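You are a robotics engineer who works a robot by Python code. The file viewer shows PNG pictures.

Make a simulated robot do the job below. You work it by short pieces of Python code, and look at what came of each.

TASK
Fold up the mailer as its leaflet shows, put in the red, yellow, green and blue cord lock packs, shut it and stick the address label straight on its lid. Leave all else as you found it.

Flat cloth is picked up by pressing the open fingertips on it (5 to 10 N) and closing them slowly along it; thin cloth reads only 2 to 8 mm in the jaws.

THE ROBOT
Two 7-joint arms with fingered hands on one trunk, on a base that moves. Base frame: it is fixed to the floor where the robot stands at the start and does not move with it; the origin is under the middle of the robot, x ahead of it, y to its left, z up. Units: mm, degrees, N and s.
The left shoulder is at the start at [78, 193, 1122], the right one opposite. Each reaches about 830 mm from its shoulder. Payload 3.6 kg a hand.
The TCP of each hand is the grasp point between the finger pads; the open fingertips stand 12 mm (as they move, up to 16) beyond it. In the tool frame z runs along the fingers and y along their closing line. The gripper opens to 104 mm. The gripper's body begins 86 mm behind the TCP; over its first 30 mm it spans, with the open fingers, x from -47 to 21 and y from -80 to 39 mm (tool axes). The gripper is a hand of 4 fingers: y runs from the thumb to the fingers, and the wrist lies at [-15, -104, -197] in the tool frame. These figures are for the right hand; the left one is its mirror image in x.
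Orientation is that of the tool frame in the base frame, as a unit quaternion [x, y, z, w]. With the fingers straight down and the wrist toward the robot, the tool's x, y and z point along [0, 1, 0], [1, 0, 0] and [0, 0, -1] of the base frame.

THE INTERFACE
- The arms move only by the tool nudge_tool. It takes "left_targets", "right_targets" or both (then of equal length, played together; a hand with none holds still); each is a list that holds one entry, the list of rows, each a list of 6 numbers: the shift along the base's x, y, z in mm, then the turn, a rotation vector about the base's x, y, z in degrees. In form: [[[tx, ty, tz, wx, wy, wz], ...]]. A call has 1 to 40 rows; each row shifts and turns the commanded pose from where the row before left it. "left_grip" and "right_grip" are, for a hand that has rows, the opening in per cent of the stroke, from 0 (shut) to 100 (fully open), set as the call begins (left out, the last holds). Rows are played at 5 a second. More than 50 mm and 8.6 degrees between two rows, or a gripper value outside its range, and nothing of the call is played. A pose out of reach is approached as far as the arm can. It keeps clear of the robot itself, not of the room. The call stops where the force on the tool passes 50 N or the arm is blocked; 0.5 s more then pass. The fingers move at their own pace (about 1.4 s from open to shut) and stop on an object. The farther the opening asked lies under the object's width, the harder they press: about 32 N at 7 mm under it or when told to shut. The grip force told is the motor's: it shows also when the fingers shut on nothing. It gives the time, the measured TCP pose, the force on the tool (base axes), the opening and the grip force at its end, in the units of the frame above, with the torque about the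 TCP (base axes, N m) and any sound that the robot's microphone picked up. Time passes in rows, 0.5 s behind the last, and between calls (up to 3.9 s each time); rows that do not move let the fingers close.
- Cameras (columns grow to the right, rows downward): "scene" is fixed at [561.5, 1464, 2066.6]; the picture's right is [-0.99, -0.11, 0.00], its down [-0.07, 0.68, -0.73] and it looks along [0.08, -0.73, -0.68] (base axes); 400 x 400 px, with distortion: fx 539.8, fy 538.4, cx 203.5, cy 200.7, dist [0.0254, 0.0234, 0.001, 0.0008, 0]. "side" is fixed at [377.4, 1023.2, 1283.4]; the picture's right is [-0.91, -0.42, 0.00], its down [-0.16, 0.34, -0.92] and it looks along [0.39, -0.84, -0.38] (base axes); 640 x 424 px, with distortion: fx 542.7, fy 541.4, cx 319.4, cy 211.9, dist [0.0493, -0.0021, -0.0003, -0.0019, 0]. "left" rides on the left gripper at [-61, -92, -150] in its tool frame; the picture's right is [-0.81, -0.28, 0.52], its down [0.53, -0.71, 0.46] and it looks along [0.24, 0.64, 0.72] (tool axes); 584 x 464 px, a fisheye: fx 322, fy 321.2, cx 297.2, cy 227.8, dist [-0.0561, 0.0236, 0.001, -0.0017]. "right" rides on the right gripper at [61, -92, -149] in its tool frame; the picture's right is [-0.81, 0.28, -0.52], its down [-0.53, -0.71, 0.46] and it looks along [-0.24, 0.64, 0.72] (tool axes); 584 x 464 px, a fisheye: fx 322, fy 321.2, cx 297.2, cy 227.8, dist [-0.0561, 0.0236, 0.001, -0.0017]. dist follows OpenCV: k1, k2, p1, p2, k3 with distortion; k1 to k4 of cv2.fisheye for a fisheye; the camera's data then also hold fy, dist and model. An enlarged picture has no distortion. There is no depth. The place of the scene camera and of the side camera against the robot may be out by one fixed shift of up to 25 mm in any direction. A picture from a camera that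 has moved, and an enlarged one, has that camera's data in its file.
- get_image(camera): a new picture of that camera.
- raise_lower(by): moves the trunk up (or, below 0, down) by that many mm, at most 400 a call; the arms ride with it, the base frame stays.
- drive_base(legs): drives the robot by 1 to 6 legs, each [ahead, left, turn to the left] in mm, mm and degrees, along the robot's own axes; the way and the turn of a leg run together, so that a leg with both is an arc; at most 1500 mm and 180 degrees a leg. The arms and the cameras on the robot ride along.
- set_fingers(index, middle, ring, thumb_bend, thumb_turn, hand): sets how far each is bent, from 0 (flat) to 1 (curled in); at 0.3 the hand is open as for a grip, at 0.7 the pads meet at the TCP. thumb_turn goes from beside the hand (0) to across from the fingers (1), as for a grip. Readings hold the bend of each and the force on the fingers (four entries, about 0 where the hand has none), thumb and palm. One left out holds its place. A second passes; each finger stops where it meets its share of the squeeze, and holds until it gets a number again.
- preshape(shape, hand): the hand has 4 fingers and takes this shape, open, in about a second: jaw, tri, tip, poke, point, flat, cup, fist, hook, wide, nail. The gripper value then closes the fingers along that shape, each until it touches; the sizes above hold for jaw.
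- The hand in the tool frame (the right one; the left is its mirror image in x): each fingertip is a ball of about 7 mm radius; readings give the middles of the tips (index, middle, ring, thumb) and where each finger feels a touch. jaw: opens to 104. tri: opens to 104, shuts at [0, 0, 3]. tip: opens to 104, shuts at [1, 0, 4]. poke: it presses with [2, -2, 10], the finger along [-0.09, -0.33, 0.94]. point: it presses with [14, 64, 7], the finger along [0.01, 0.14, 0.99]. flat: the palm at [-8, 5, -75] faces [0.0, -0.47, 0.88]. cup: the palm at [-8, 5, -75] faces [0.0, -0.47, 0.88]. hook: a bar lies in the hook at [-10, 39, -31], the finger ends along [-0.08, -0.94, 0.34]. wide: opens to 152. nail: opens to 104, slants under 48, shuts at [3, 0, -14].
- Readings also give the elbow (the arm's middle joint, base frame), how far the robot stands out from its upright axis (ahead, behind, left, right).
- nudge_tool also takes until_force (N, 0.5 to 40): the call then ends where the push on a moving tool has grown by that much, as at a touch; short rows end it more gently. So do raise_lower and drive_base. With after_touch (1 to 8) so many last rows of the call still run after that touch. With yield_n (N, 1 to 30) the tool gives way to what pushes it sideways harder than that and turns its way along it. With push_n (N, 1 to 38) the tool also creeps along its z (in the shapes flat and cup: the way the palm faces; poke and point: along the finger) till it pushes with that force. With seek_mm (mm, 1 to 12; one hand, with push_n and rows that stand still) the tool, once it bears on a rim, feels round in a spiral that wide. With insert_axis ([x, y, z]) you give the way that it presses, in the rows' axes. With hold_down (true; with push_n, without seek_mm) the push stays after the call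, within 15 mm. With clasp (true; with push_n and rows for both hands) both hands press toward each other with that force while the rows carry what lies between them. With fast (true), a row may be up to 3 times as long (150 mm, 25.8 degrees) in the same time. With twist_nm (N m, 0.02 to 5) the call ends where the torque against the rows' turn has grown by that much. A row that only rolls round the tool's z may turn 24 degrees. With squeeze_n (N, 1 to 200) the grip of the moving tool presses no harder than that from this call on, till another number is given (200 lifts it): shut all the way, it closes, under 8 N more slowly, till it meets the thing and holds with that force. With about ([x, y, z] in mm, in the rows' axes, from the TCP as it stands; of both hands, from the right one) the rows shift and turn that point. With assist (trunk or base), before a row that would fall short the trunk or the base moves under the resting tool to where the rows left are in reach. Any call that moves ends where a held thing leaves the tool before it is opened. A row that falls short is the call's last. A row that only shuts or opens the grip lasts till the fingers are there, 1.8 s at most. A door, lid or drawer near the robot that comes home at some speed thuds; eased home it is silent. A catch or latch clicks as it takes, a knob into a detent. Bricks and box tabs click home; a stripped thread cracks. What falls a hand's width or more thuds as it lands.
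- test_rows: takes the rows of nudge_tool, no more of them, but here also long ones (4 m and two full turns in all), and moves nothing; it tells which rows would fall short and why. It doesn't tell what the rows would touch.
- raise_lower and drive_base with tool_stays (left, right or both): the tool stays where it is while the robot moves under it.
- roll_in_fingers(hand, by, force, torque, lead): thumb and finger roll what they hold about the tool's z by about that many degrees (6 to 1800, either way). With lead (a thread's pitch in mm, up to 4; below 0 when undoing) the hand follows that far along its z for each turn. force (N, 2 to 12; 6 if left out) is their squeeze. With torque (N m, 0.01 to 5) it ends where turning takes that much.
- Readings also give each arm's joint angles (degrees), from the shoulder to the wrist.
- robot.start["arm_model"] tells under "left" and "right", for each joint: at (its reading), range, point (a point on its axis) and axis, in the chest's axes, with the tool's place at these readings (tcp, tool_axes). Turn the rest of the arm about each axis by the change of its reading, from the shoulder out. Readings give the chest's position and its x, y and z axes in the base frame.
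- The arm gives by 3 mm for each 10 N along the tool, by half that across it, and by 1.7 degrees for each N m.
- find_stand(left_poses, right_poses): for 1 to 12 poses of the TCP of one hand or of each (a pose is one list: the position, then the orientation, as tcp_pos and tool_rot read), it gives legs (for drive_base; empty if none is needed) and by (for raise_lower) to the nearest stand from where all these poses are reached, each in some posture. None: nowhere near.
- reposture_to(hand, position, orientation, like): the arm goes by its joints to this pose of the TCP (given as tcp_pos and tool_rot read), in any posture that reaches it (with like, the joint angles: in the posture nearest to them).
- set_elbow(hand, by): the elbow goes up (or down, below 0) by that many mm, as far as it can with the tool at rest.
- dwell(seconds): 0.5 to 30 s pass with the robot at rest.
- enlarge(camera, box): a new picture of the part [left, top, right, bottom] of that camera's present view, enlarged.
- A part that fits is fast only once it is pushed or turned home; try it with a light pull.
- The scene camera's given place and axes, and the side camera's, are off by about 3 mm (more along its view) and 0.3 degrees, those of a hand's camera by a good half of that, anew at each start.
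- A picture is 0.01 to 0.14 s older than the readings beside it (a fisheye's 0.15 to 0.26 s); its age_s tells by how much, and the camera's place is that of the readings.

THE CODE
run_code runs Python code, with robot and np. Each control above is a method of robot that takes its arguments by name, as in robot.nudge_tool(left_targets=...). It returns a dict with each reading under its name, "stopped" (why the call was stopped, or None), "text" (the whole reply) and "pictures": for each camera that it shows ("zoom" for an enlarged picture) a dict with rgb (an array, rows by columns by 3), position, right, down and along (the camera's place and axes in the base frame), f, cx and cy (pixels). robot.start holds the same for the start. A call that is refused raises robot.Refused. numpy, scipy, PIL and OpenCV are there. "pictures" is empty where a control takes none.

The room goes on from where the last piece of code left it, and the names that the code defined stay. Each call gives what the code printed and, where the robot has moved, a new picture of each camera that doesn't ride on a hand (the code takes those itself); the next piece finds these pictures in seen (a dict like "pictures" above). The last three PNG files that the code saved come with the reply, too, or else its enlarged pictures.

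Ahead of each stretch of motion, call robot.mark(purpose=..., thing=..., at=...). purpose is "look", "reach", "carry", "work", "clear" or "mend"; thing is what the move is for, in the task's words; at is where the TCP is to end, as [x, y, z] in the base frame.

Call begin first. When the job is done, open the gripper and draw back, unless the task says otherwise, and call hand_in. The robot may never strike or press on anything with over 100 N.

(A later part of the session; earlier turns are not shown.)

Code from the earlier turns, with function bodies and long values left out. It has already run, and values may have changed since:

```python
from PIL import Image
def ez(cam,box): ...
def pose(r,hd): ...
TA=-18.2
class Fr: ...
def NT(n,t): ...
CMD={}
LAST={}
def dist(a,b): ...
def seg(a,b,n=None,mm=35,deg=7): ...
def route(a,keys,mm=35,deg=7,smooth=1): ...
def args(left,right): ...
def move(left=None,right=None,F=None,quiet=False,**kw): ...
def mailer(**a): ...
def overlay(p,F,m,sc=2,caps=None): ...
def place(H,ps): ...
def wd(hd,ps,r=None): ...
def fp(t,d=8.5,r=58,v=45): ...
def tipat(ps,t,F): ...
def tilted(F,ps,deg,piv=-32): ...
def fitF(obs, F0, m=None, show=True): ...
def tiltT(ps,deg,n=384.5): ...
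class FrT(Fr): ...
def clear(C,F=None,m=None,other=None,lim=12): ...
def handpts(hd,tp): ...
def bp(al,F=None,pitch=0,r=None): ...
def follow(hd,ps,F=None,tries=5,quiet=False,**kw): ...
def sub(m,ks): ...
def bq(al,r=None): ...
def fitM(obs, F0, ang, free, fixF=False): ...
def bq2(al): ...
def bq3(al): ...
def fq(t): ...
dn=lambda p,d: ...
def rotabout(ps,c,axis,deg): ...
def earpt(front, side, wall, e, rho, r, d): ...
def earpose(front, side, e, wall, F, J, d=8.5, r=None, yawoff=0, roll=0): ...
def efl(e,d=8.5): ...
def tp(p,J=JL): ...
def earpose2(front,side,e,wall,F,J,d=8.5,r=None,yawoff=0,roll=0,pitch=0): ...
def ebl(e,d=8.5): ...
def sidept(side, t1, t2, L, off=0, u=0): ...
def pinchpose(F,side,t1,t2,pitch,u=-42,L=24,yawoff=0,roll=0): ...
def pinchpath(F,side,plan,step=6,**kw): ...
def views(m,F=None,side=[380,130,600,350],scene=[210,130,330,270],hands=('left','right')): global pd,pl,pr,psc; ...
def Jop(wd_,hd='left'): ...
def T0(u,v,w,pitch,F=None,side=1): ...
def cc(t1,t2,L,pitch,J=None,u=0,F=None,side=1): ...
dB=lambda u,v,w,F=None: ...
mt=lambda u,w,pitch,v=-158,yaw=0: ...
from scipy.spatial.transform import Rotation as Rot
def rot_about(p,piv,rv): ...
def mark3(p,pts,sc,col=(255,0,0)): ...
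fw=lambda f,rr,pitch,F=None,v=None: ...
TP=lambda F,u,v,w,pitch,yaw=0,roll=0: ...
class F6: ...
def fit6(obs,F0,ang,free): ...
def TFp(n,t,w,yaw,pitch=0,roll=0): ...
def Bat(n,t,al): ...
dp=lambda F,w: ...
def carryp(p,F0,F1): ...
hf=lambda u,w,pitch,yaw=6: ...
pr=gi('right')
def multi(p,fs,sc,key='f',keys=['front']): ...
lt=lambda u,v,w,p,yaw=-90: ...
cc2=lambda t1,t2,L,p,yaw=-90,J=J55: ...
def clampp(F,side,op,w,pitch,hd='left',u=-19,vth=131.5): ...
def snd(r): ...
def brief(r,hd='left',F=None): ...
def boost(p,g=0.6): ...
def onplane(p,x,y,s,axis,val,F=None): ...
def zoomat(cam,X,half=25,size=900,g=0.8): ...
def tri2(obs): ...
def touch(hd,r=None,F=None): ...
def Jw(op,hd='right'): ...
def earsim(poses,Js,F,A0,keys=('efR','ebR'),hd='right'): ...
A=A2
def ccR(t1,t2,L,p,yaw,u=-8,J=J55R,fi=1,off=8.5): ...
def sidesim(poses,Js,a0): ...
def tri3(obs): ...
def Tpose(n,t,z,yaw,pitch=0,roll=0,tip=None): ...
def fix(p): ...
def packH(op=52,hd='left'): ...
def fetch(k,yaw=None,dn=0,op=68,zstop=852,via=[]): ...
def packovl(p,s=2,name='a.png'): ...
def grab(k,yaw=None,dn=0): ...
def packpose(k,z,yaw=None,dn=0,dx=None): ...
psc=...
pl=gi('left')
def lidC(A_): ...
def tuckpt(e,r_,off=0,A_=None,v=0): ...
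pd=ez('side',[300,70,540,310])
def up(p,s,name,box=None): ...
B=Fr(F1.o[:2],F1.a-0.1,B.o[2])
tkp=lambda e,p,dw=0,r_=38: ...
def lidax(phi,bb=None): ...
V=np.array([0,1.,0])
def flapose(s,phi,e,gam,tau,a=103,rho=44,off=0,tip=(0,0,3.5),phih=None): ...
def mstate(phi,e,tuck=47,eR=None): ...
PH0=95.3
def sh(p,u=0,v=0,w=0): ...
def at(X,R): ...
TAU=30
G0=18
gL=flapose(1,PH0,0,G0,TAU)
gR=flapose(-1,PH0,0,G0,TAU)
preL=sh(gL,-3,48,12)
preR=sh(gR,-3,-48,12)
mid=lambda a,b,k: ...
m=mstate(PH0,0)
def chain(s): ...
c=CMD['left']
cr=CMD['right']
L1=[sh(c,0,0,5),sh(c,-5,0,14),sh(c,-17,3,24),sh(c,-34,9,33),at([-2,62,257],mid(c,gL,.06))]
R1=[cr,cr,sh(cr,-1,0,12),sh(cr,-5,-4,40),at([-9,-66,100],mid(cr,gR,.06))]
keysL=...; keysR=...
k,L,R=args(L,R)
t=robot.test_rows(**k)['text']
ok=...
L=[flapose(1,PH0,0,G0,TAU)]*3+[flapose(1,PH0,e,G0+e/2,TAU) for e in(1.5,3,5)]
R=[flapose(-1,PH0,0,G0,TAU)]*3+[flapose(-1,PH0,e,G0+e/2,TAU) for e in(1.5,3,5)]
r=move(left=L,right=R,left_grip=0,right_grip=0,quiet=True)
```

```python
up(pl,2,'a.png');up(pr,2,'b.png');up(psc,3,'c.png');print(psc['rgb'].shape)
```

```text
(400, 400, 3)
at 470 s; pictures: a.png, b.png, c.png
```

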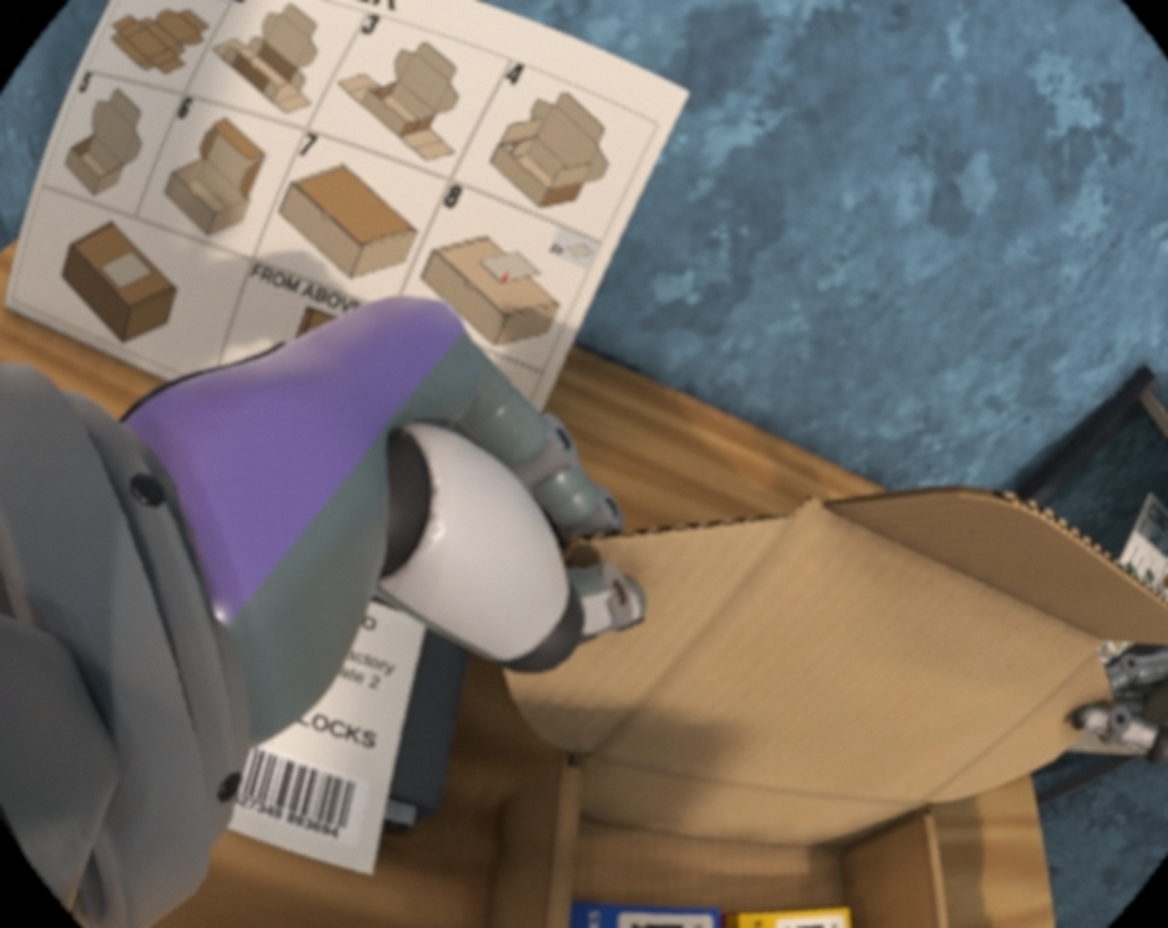

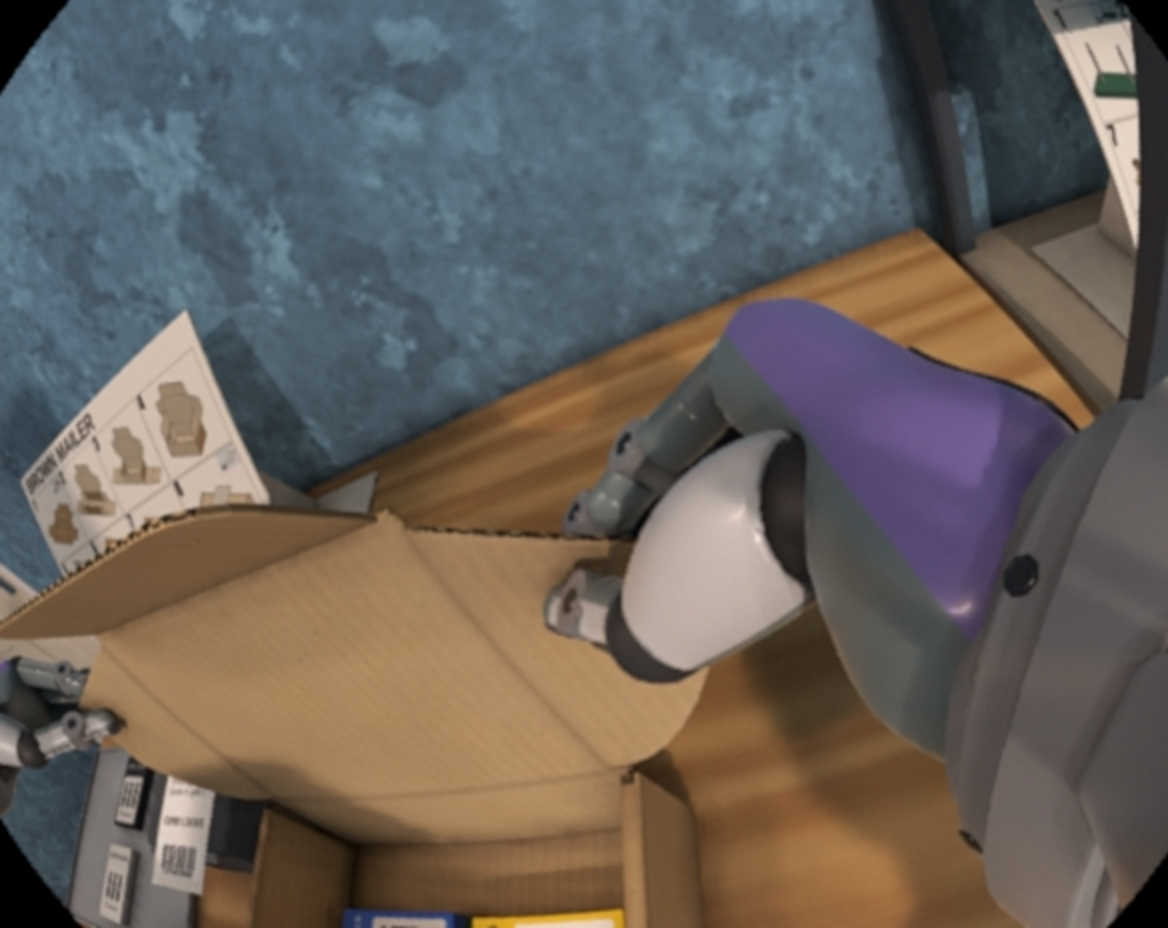

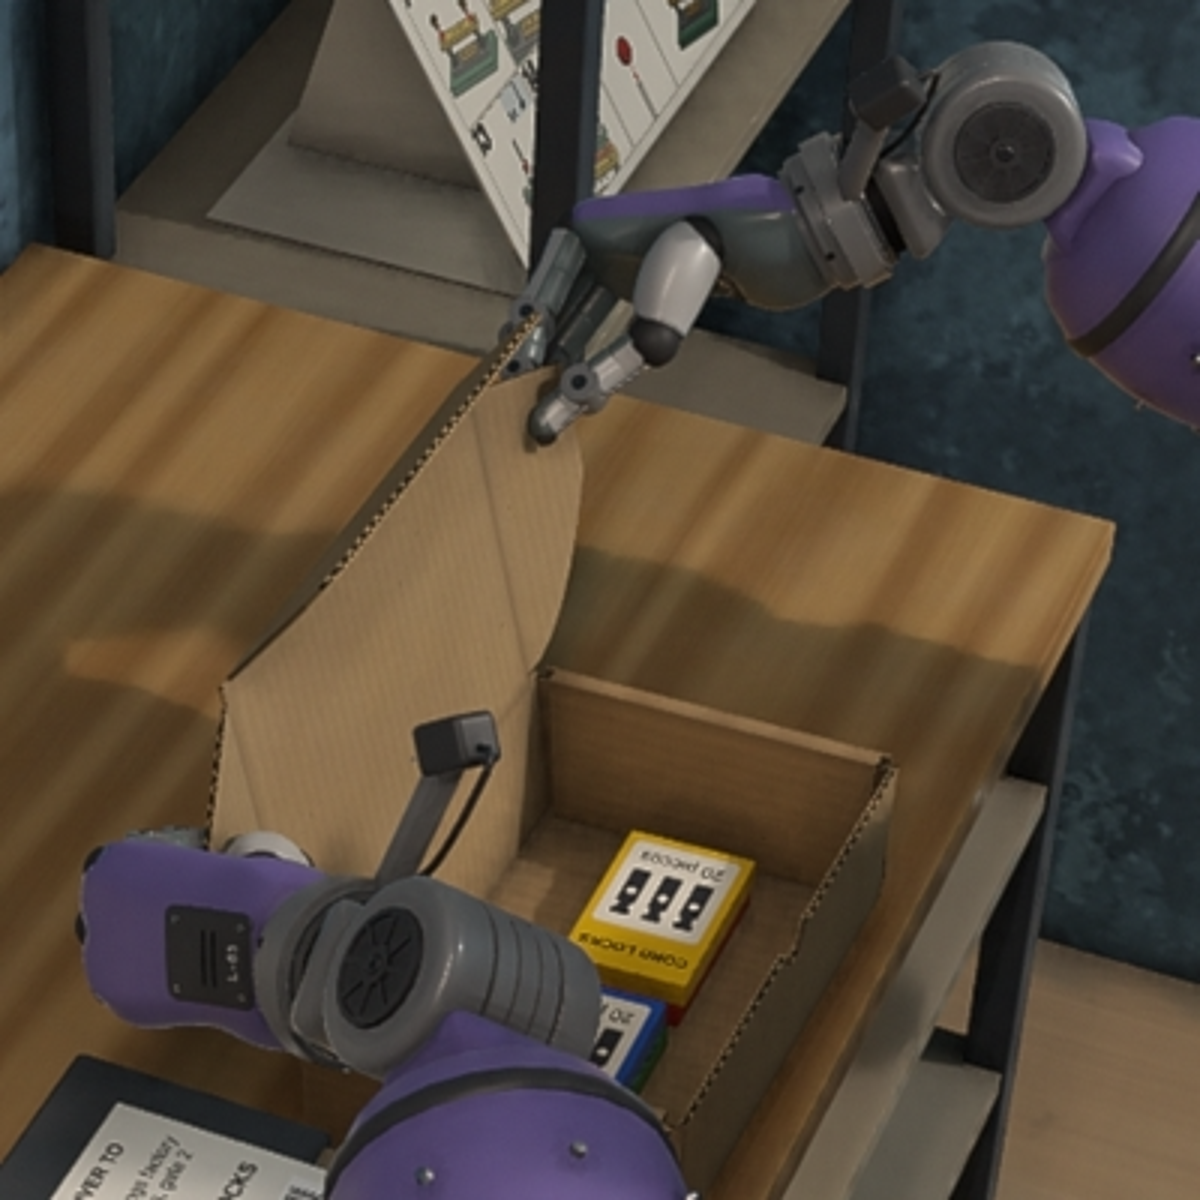

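```python
pts={'Ltop':((pl,812,498,2),(psc,222,685,3)),'Rtop':((pr,386,511,2),(pl,1100,640,2)),'BL':((pl,572,757,2),(pr,266,808,2)),'BR':((pr,628,772,2),(pl,928,812,2),(psc,540,673,3)),
'hL':((pl,592,754,2),(pr,272,797,2)),'hR':((pr,612,768,2),(pl,922,803,2),(psc,533,668,3)),'flBR':((pl,843,848,2),(psc,553,812,3))}
for nm,o_ in pts.items():print(nm,tri2(o_).round(1))
obs=[(pl,812,498,2,'lid',(304,111)),(psc,222,685,3,'lid',(304,111)),(pr,386,511,2,'lid',(304,-111)),(pl,592,754,2,'back',(154,111)),(pr,272,797,2,'back',(154,111)),(pr,612,768,2,'back',(154,-111)),(pl,922,803,2,'back',(154,-111)),(psc,533,668,3,'back',(154,-111)),
(psc,893,765,3,'front',(-154,-119)),(psc,553,812,3,'base',(75.5,-113.5)),(pl,843,848,2,'base',(75.5,-113.5)),(pr,355,846,2,'base',(75.5,113.5)),(psc,556,366,3,'dR',(273,-177)),(psc,582,475,3,'dR',(220,-177)),(pl,503,668,2,'dL',(220,177)),(pr,710,668,2,'dR',(220,-177))]
F1,A1=fitM(obs,B,dict(A,dL=15,dR=15,tuck=47),['b','lid','dL','dR'])
m1=mailer(**A1)
im=Image.new('RGB',(1752,696));im.paste(overlay(pl,F1,m1,1.5),(0,0));im.paste(overlay(pr,F1,m1,1.5),(876,0));im.save('a.png')
overlay(pd,F1,m1,1.5).save('c.png');overlay(psc,F1,m1,2).save('b.png')
```

```text
Ltop [103.1 109.  222.2]
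Rtop [ 100.8 -107.8  218.6]
BL [ 64.6 119.   76.8]
BR [  59.7 -118.6   75.8]
hL [ 69.3 110.6  78.7]
hR [  63.  -113.1   78.9]
flBR [  64.2 -155.2  -33.8]
frame n,t [480.2 319.6] ang -1.4 {'f': 86.5, 'b': 84.2, 'dL': 18.5, 'ebL': 90.0, 'efL': 90.0, 'ebR': 90.0, 'sL': 90.0, 'iL': 180.0, 'sR': 90.0, 'efR': 90.0, 'iR': 180.0, 'lid': -7.3, 'dR': 10.5, 'tuck': 47.0} res [0.8 1.5 2.9 1.7 4.1 2.  1.6 6.4 6.4 6.4 2.9 3.4 3.3 2.  0.  3.6]
at 470 s; pictures: a.png, c.png, b.png
```

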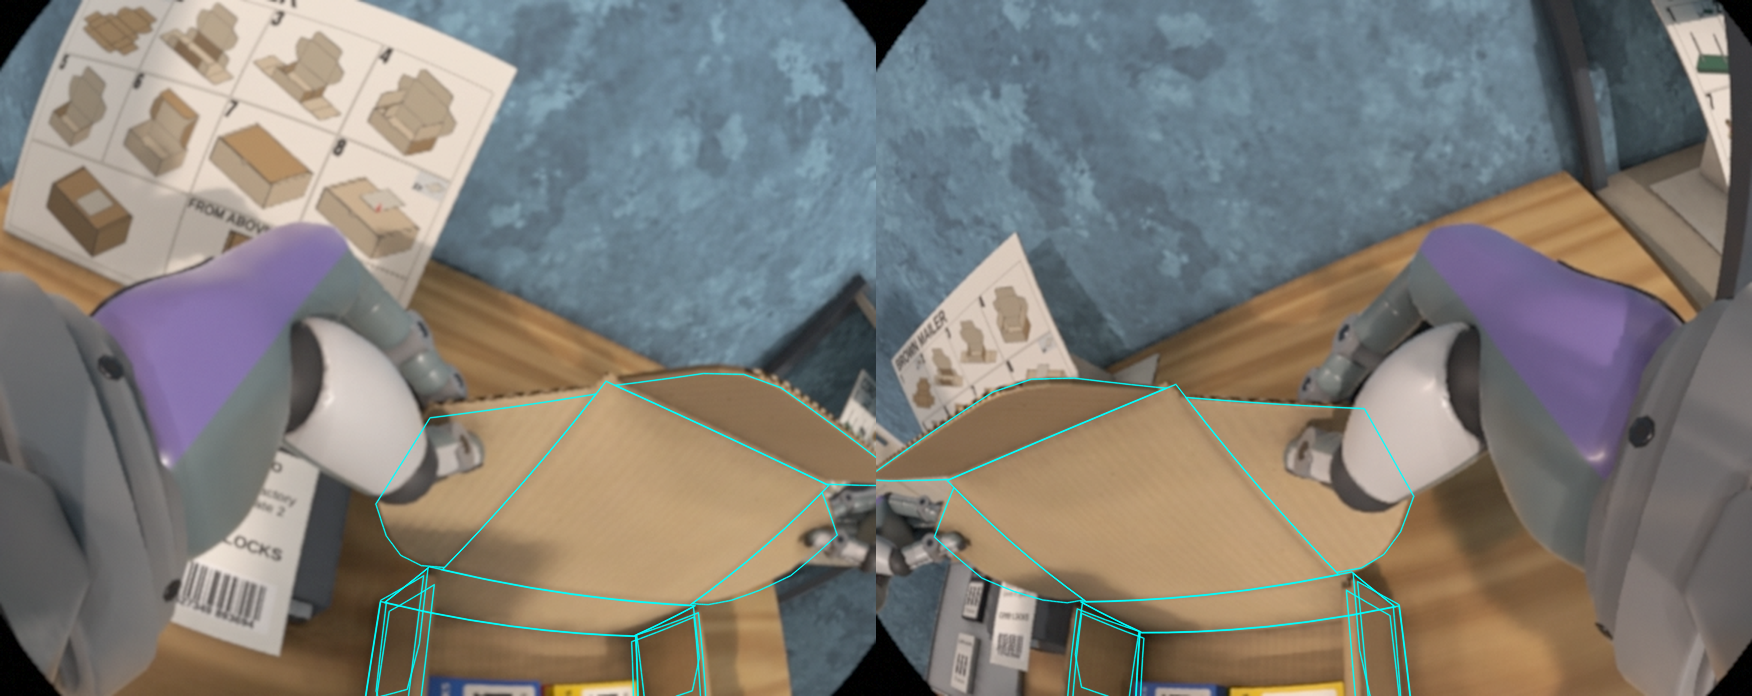

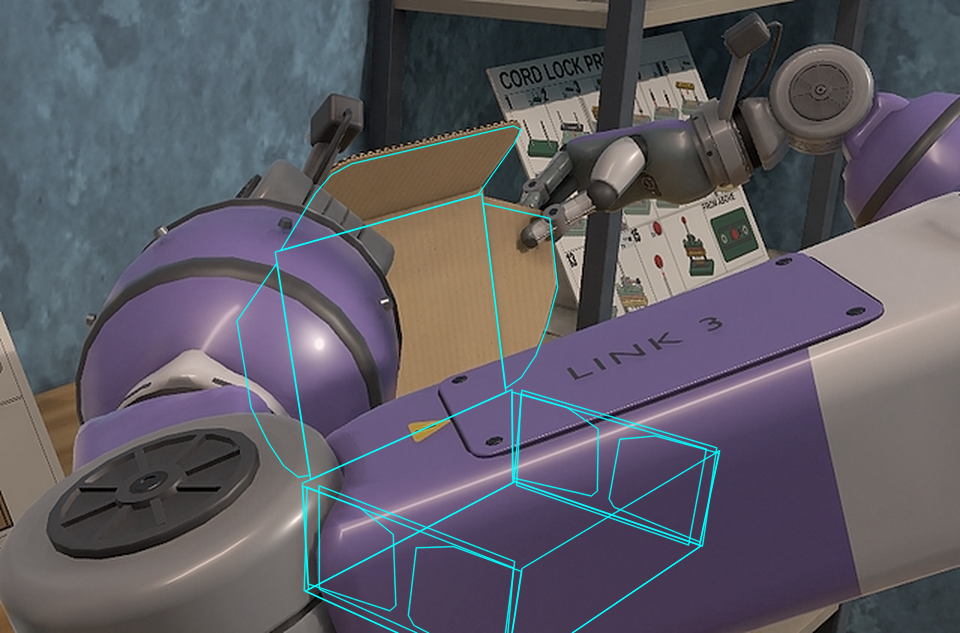

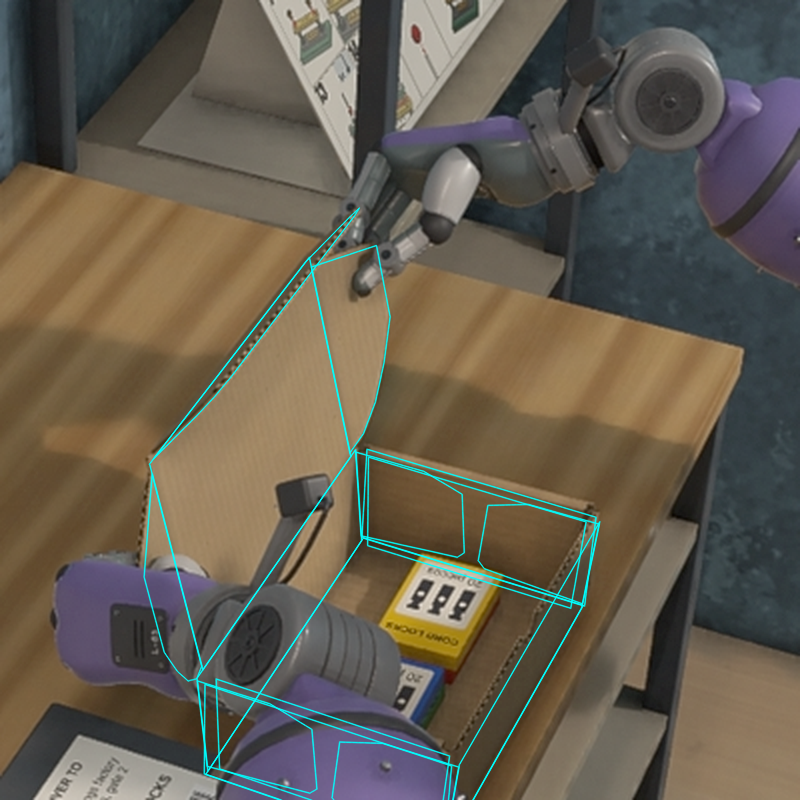

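```python
r=LAST['r']
B=Fr(NT(482.5,319.8)[:2],TA-1.2,B.o[2]);A.update(b=85.5,tuck=47)
def lidax(phi,bb=None):
    H=lidC(dict(A,b=bb or A['b']))[0];L=np.radians(180-phi)
    return np.array([H[0],0,H[1]+2.5]),np.array([np.cos(L),0,np.sin(L)]),np.array([-np.sin(L),0,np.cos(L)])
PH1=103.3;PIN={}
for hd,s in(('left',1),('right',-1)):
    T=np.array(r[hd+'_touch'],float);tp=(T[0]*.33+T[1]*.17+T[3]*.5);p,R=pose(r,hd);X=B.inv(p+R.apply(tp));H,l,m=lidax(PH1);d=X-H
    a=d@l;mm=d@m;vv=s*d[1]-111
    PIN[hd]=dict(tp=tp,a=a,rho=np.hypot(mm,vv),e=np.degrees(np.arctan2(mm,vv)),R=B.R.inv()*CMD[hd][1],err=B.inv(CMD[hd][0])-B.inv(p))
    print(hd,tp.round(1),X.round(1),{k:np.round(v,1) for k,v in PIN[hd].items() if k in('a','rho','e','err')})
def fp(hd,phi,e,gam,rot,du=0,dv=0):
    s=1 if hd=='left' else -1;q=PIN[hd];H,l,m=lidax(phi);er=np.radians(e)
    P=H+q['a']*l+s*111*V+q['rho']*(s*V*np.cos(er)+m*np.sin(er))+[du,dv,0]
    l0=lidax(PH1)[1]
    R=B.R*Rot.from_rotvec(-V*np.radians(rot))*Rot.from_rotvec(s*l0*np.radians(gam-20.5))*q['R']
    return B.P([P])[0]-R.apply(q['tp']),R
for hd in('left','right'):print(dist(fp(hd,PH1,PIN[hd]['e'],20.5,0),CMD[hd]))
P1=[(102.5,20,27,1),(101,27,33.5,2.3),(99.5,34,40,3.8),(98,42,46.5,5.3),(96,50,52,7.3),(94,58,57,9.3),(92,66,61,11.3)]
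P2=[(89,74,63,13),(86,82,64,14),(83,89,64,15),(80,96,64,16)]
P3=[(75,96,64,17),(70,96,64,17),(64,96,64,17),(58,96,64,17),(52,96,64,17),(46,96,64,17)]
LL=[fp('left',*x) for x in P1+P2+P3];RR=[fp('right',*x) for x in P1+P2+P3]
for x,a,b_ in zip(P1+P2+P3,LL,RR):
    CL=place(handpts('left',r['left_fingertips']),a);CR=place(handpts('right',r['right_fingertips']),b_);m_={k:v for k,v in mstate(x[0],x[1]).items() if k not in('dL','dR')}
    z=(B.R.inv()*a[1]).apply([0,0,1])
    print(x,clear(CL,B,m_,CR,lim=15),clear(CR,B,m_,None,lim=15),B.inv(a[0]+a[1].apply([15,-104,-197])).round(0),'tilt',np.degrees(np.arcsin(-z[2])).round(),wd('left',[a]),wd('right',[b_]))
print(robot.test_rows(**args(LL,RR)[0])['text'][:400])
```

```text
left [-0.6 -2.4  3. ] [ 95.  154.7 177.8] {'a': np.float64(102.1), 'rho': np.float64(45.3), 'e': np.float64(15.0), 'err': array([1.1, 0.6, 1.5])}
right [ 1.1 -3.5  2.4] [  99.3 -149.2  181. ] {'a': np.float64(106.1), 'rho': np.float64(39.1), 'e': np.float64(12.2), 'err': array([ 0.1, -3.4, -0.8])}
(np.float64(2.027458704896962), np.float64(7.95138670365879e-15))
(np.float64(3.510048551876199), np.float64(9.803127907811118e-15))
(102.5, 20, 27, 1) [] [] [-77. 265. 280.] tilt 33.0 [360] [397]
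(101, 27, 33.5, 2.3) [] [] [-98. 241. 279.] tilt 33.0 [342] [369]
(99.5, 34, 40, 3.8) [] [] [-117.  216.  277.] tilt 33.0 [330] [343]
(98, 42, 46.5, 5.3) [] [] [-134.  188.  273.] tilt 33.0 [323] [321]
(96, 50, 52, 7.3) [] [] [-148.  163.  266.] tilt 32.0 [322] [303]
(94, 58, 57, 9.3) [] [] [-159.  139.  258.] tilt 30.0 [325] [291]
(92, 66, 61, 11.3) [] [] [-168.  119.  250.] tilt 29.0 [331] [283]
(89, 74, 63, 13) [] [] [-177.  105.  241.] tilt 27.0 [335] [277]
(86, 82, 64, 14) [] [] [-184.   95.  235.] tilt 26.0 [338] [273]
(83, 89, 64, 15) [] [] [-191.   90.  228.] tilt 25.0 [339] [270]
(80, 96, 64, 16) [] [] [-197.   84.  221.] tilt 24.0 [342] [268]
(75, 96, 64, 17) [] [] [-205.   84.  212.] tilt 23.0 [340] [266]
(70, 96, 64, 17) [] [] [-213.   84.  205.] tilt 23.0 [339] [263]
(64, 96, 64, 17) [] [] [-221.   84.  197.] tilt 23.0 [338] [261]
(58, 96, 64, 17) [] [] [-228.   84.  188.] tilt 23.0 [339] [261]
(52, 96, 64, 17) [] [] [-234.   84.  178.] tilt 23.0 [341] [263]
(46, 96, 64, 17) ['sL:ringD 12', 'iL:ringD 12'] ['tuck:thumbP 13'] [-239.   84.  167.] tilt 23.0 [344] [266]
every row is in reach
left fingertips at the last pose, as now bent (base frame): [[578.0, 262.0, 947.0], [574.0, 267.0, 932.0], [569.0, 276.0, 918.0], [568.0, 255.0, 942.0]]
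right fingertips at the last pose, as now bent (base frame): [[509.0, 56.0, 955.0], [502.0, 54.0, 939.0], [493.0, 49.0, 926.0], [505.0, 67.0, 949.0]]
at 470 s; pictures: scene, side
```

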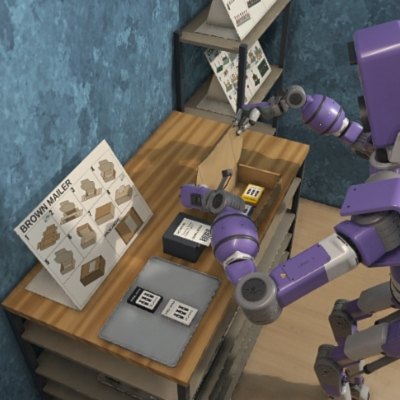

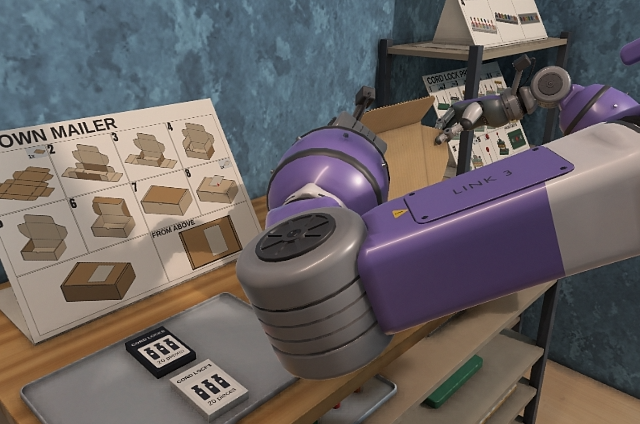

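```python
def follow2(L,R,tries=4,**kw):
    L=list(L);R=list(R)
    for k in range(tries):
        r=move(left=L,right=R,quiet=True,**kw)
        if r['stopped'] is None or 'held thing' not in r['stopped']:break
        print('resume after:',r['stopped'][:80])
        cl,cr=pose(r,'left'),pose(r,'right')
        d=[dist(cl,p)[0]+2*dist(cl,p)[1]+dist(cr,q)[0]+2*dist(cr,q)[1] for p,q in zip(L,R)];i=int(np.argmin(d))
        L=L[i+1:] or L[-1:];R=R[i+1:] or R[-1:]
        if max(dist(cl,L[0])[1],dist(cr,R[0])[1])>8: L=seg(cl,L[0],2)+L[1:];R=seg(cr,R[0],2)+R[1:]
        kw={a:b for a,b in kw.items() if not a.endswith('_grip')}
    return r
def both(r):
    for hd in('left','right'):
        brief(r,hd);print('   T',B.R.inv().apply(r[hd+'_ft_torque']).round(2),'err',(B.inv(CMD[hd][0])-B.inv(pose(r,hd)[0])).round(1), touch(hd,r) if hd+'_touch' in r else None)
robot.mark(purpose='work',thing="side flaps of the mailer's lid",at=LL[-1][0].tolist())
r=follow2(LL[:7],RR[:7]);both(r)
views(mstate(92,66),B,scene=[170,80,320,230],side=[300,50,540,290])
```

```text
None w 0.0 F [0.2 3.4 0.7] ff [19.5, 9.4, 1.6, 0.1, 27.7, 0.1] [[48.0, 134.0, 185.0], [41.0, 138.0, 169.0], [31.0, 143.0, 158.0], [41.0, 127.0, 180.0]] []
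   T [ 0.1 -0.   0.1] err [ 1.3 -1.8 -0.3] [[47.0, 131.1, 184.3], [39.1, 133.7, 169.2], [29.2, 138.9, 158.0], [42.1, 130.1, 180.7]]
None w 0.0 F [-0.3 -3.8 -0.7] ff [17.7, 10.4, 2.0, 0.0, 27.3, 0.1] [[55.0, -130.0, 188.0], [50.0, -135.0, 174.0], [41.0, -142.0, 162.0], [48.0, -122.0, 184.0]] []
   T [-0.1 -0.   0. ] err [ 0.3 -0.8 -1.4] [[54.1, -126.1, 188.4], [47.8, -130.8, 174.6], [37.1, -137.4, 162.1], [50.0, -125.7, 183.6]]
at 472 s; pictures: scene, side, a.png, b.png, c.png
```

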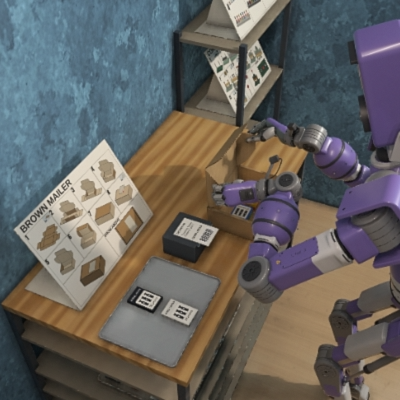

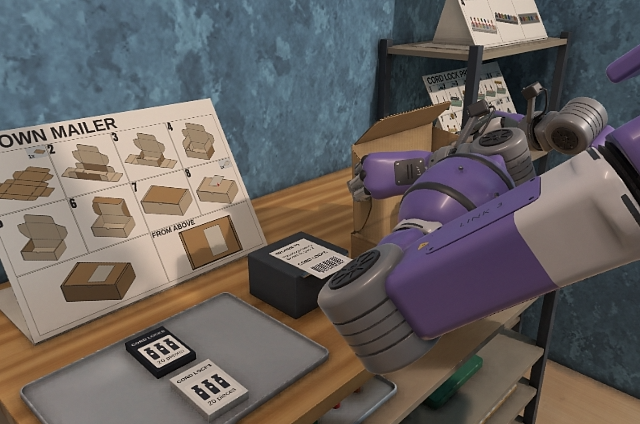

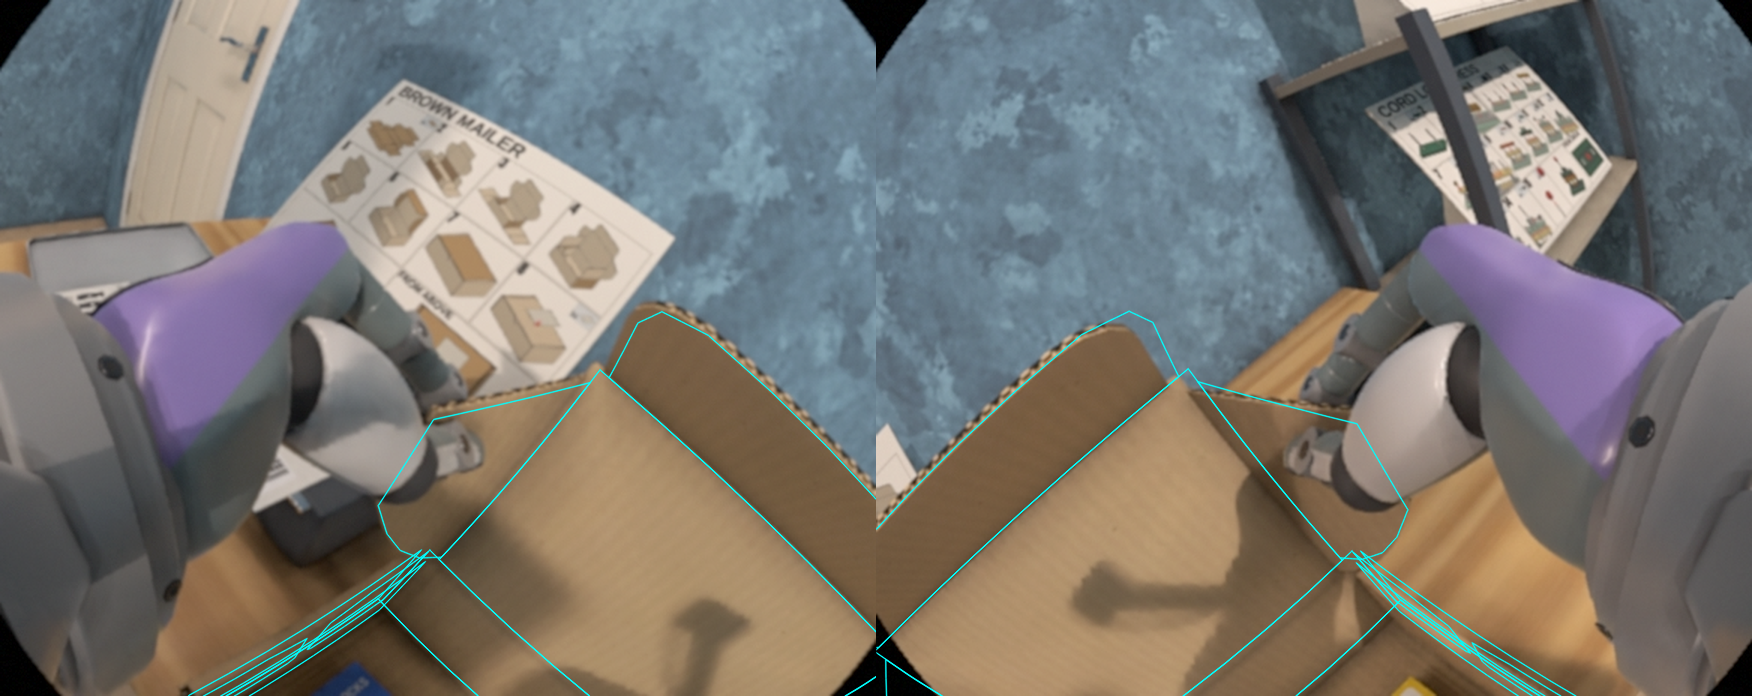

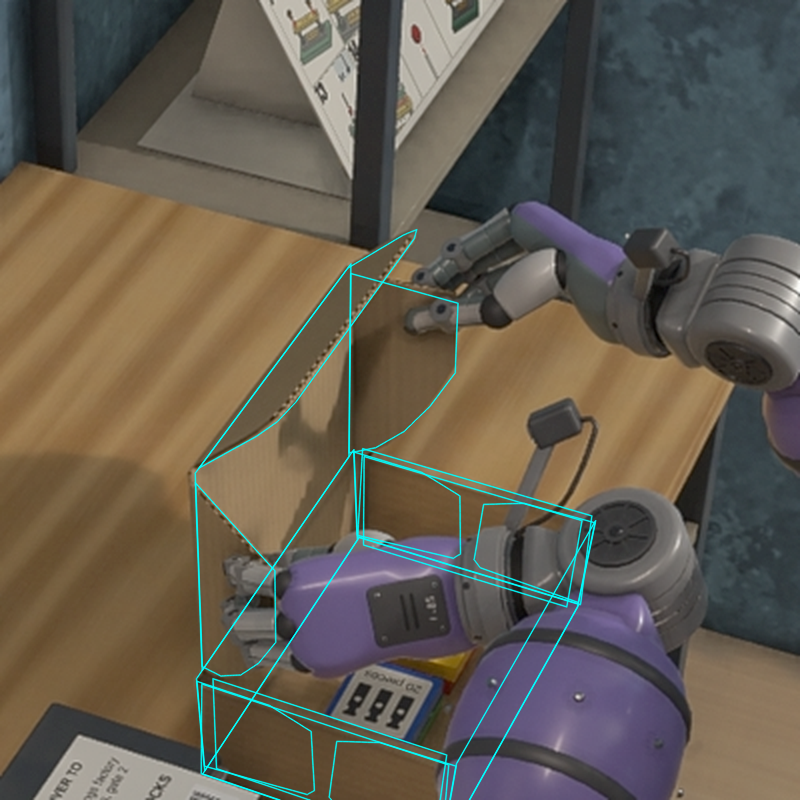

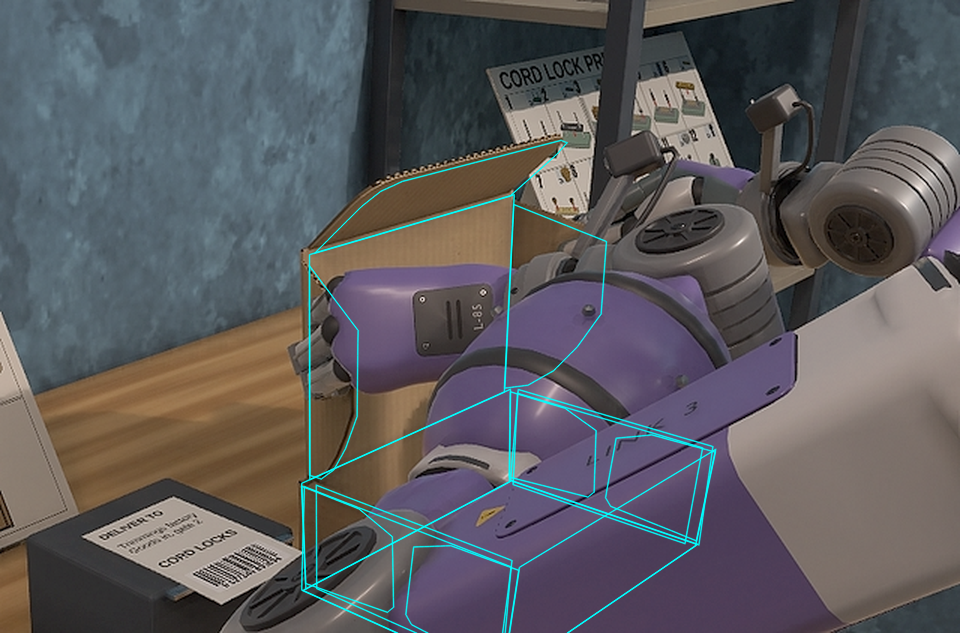

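```python
for hd,o_ in(('left',((psc,617,533,2),(pd,680,231,1.5))),('right',((psc,737,360,2),(pd,855,230,1.5)))):
    X=tri2(o_);p,R=pose(r,hd);t=R.inv().apply(B.P([X])[0]-p);print(hd,X.round(0),t.round(0))
    for q in (LL if hd=='left' else RR)[7::3]: print('   ',B.inv(q[0]+q[1].apply(t)).round(0))
print(B.inv(np.array(r['left_elbow'])),B.inv(np.array(r['right_elbow'])),r['left_joint angles'],r['right_joint angles'])
z=ez('scene',[250,100,370,220]);up(z,2.2,'a.png')
```

```text
left [-160.  132.  286.] [ -15.  -85. -211.]
    [-169.  118.  277.]
    [-191.   97.  257.]
    [-215.   97.  233.]
    [-233.   97.  203.]
right [-160.  -88.  245.] [ -11. -134. -177.]
    [-167.  -75.  237.]
    [-186.  -57.  218.]
    [-211.  -57.  195.]
    [-232.  -57.  166.]
[-201.3  396.8  176.4] [-378.  -197.2   77.7] [73.8, 24.4, -73.3, 124.9, -19.5, -107.1, 142.8] [27.5, 19.7, -2.3, 135.5, -8.1, -69.2, 92.5]
at 472 s; pictures: a.png
```

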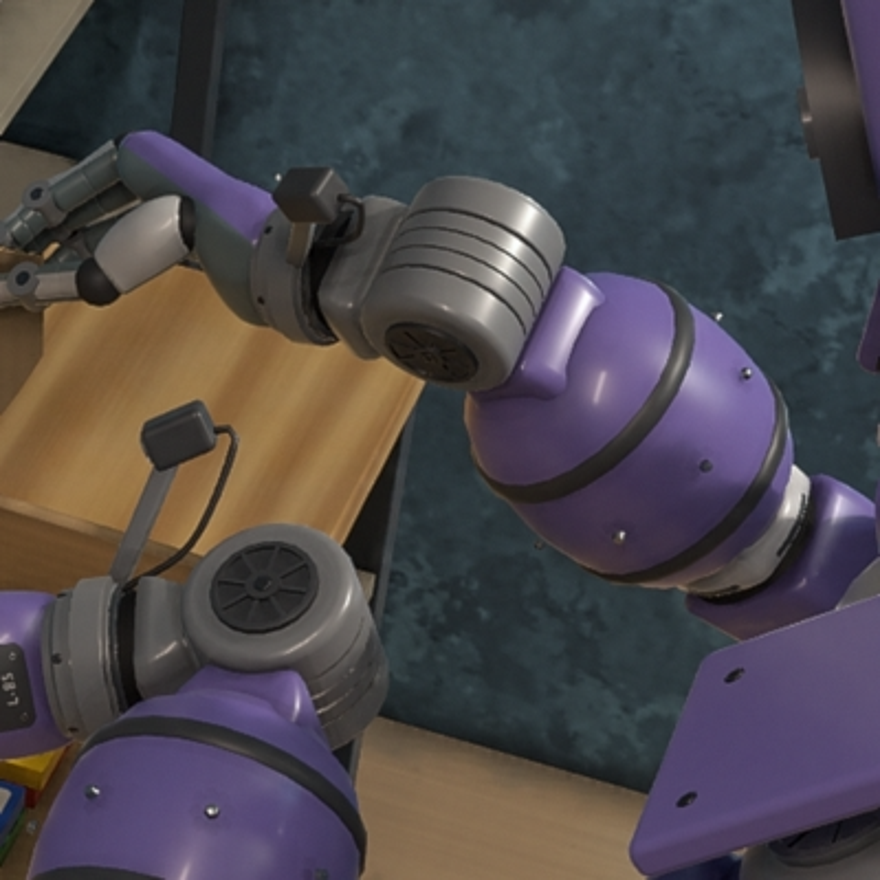

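```python
r=follow2(LL[7:11],RR[7:11],squeeze_n=14);both(r)
views(mstate(80,96),B,scene=[170,80,320,230],side=[300,50,540,290])
```

```text
None w 0.0 F [-0.6  6.9  5.7] ff [16.4, 5.7, 0.0, 0.0, 14.7, 0.1] [[27.0, 118.0, 176.0], [19.0, 118.0, 160.0], [8.0, 121.0, 148.0], [17.0, 105.0, 171.0]] []
   T [-0.  -0.   0.3] err [ 0.5 -4.1 -2.1] [[26.4, 113.3, 175.7], [22.8, 112.3, 159.8], None, [13.4, 109.1, 171.5]]
None w 0.0 F [ 0.1 -7.3  0.4] ff [17.5, 3.6, 0.0, 0.1, 12.9, 0.1] [[31.0, -114.0, 181.0], [23.0, -116.0, 166.0], [15.0, -120.0, 152.0], [22.0, -103.0, 175.0]] []
   T [ 0.  -0.1 -0.2] err [ 0.9  1.2 -2.4] [[32.0, -109.5, 181.4], [25.7, -110.1, 165.2], None, [23.2, -108.2, 175.9]]
at 473 s; pictures: scene, side, a.png, b.png, c.png
```

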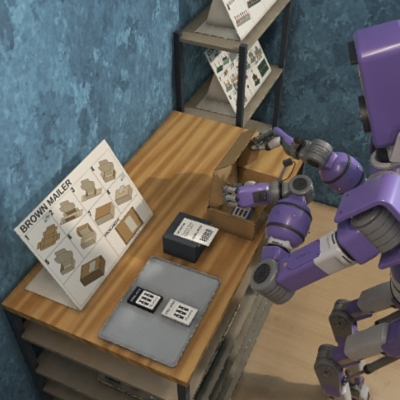

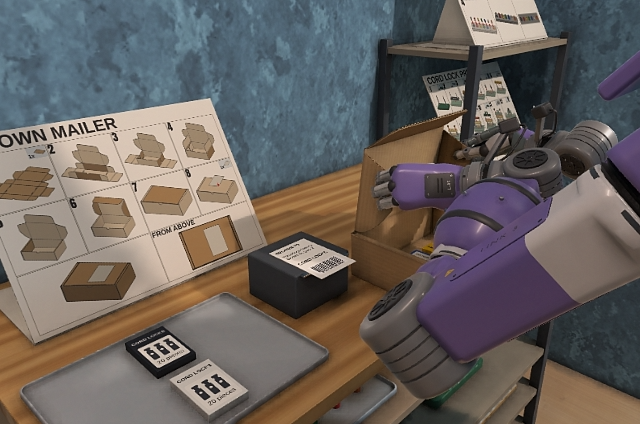

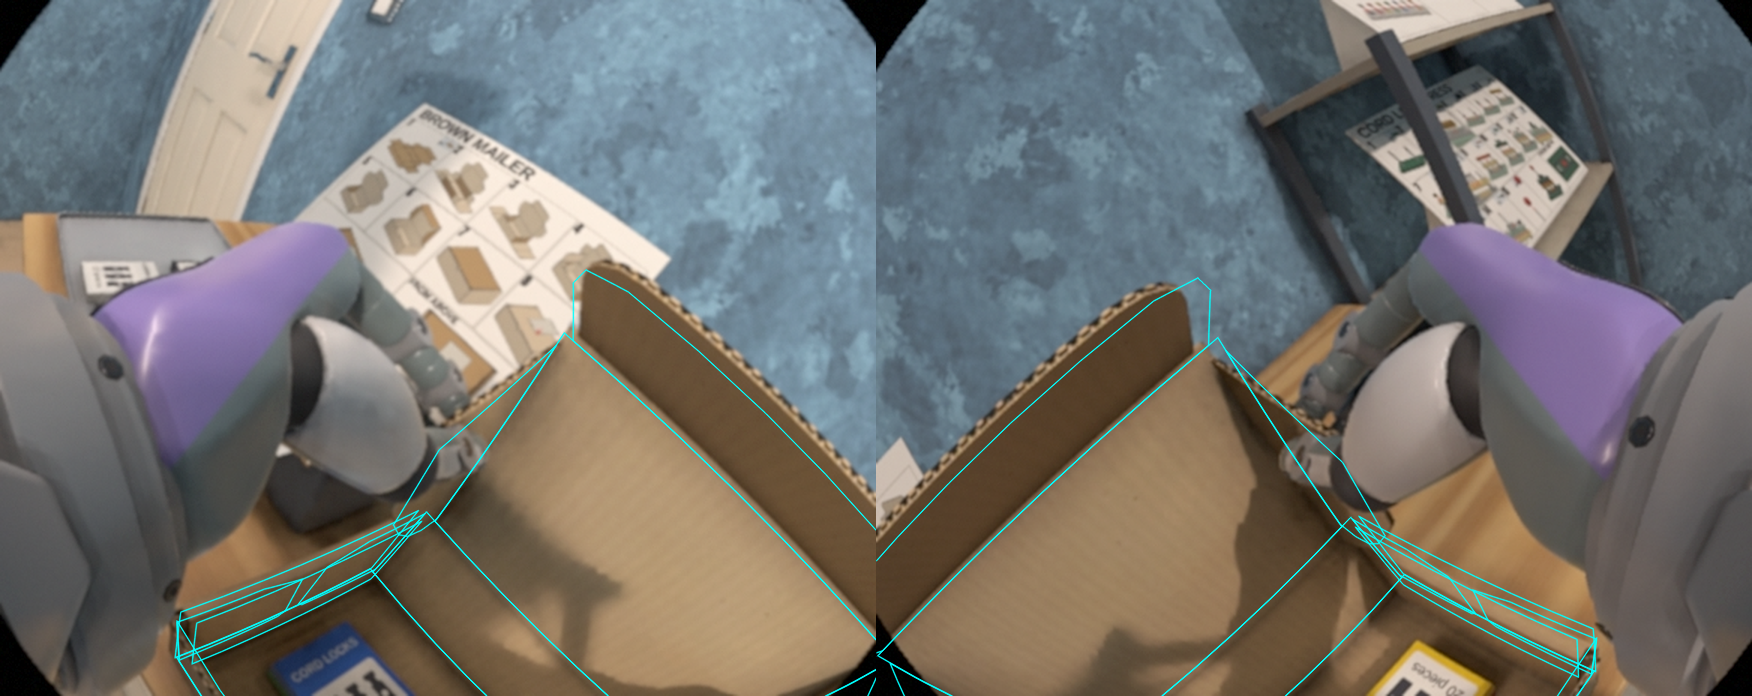

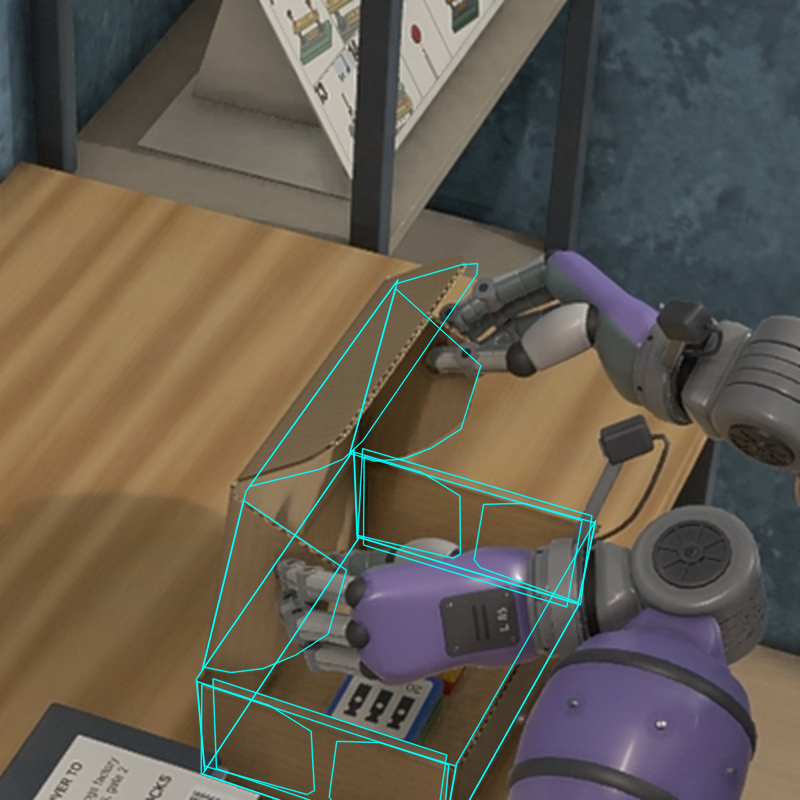

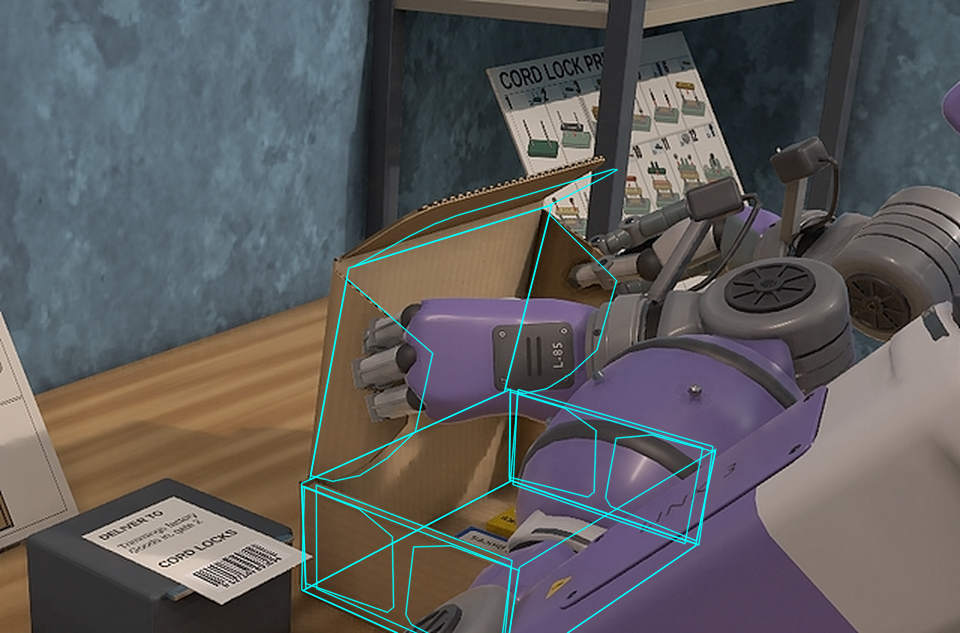

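```python
up(pl,4,'a.png',(200,180,440,464));up(pr,4,'b.png',(150,180,390,464));zs=ez('scene',[200,125,280,215]);up(zs,2.6,'c.png');print(zs['rgb'].shape)
```

```text
(400, 400, 3)
at 473 s; pictures: a.png, b.png, c.png
```

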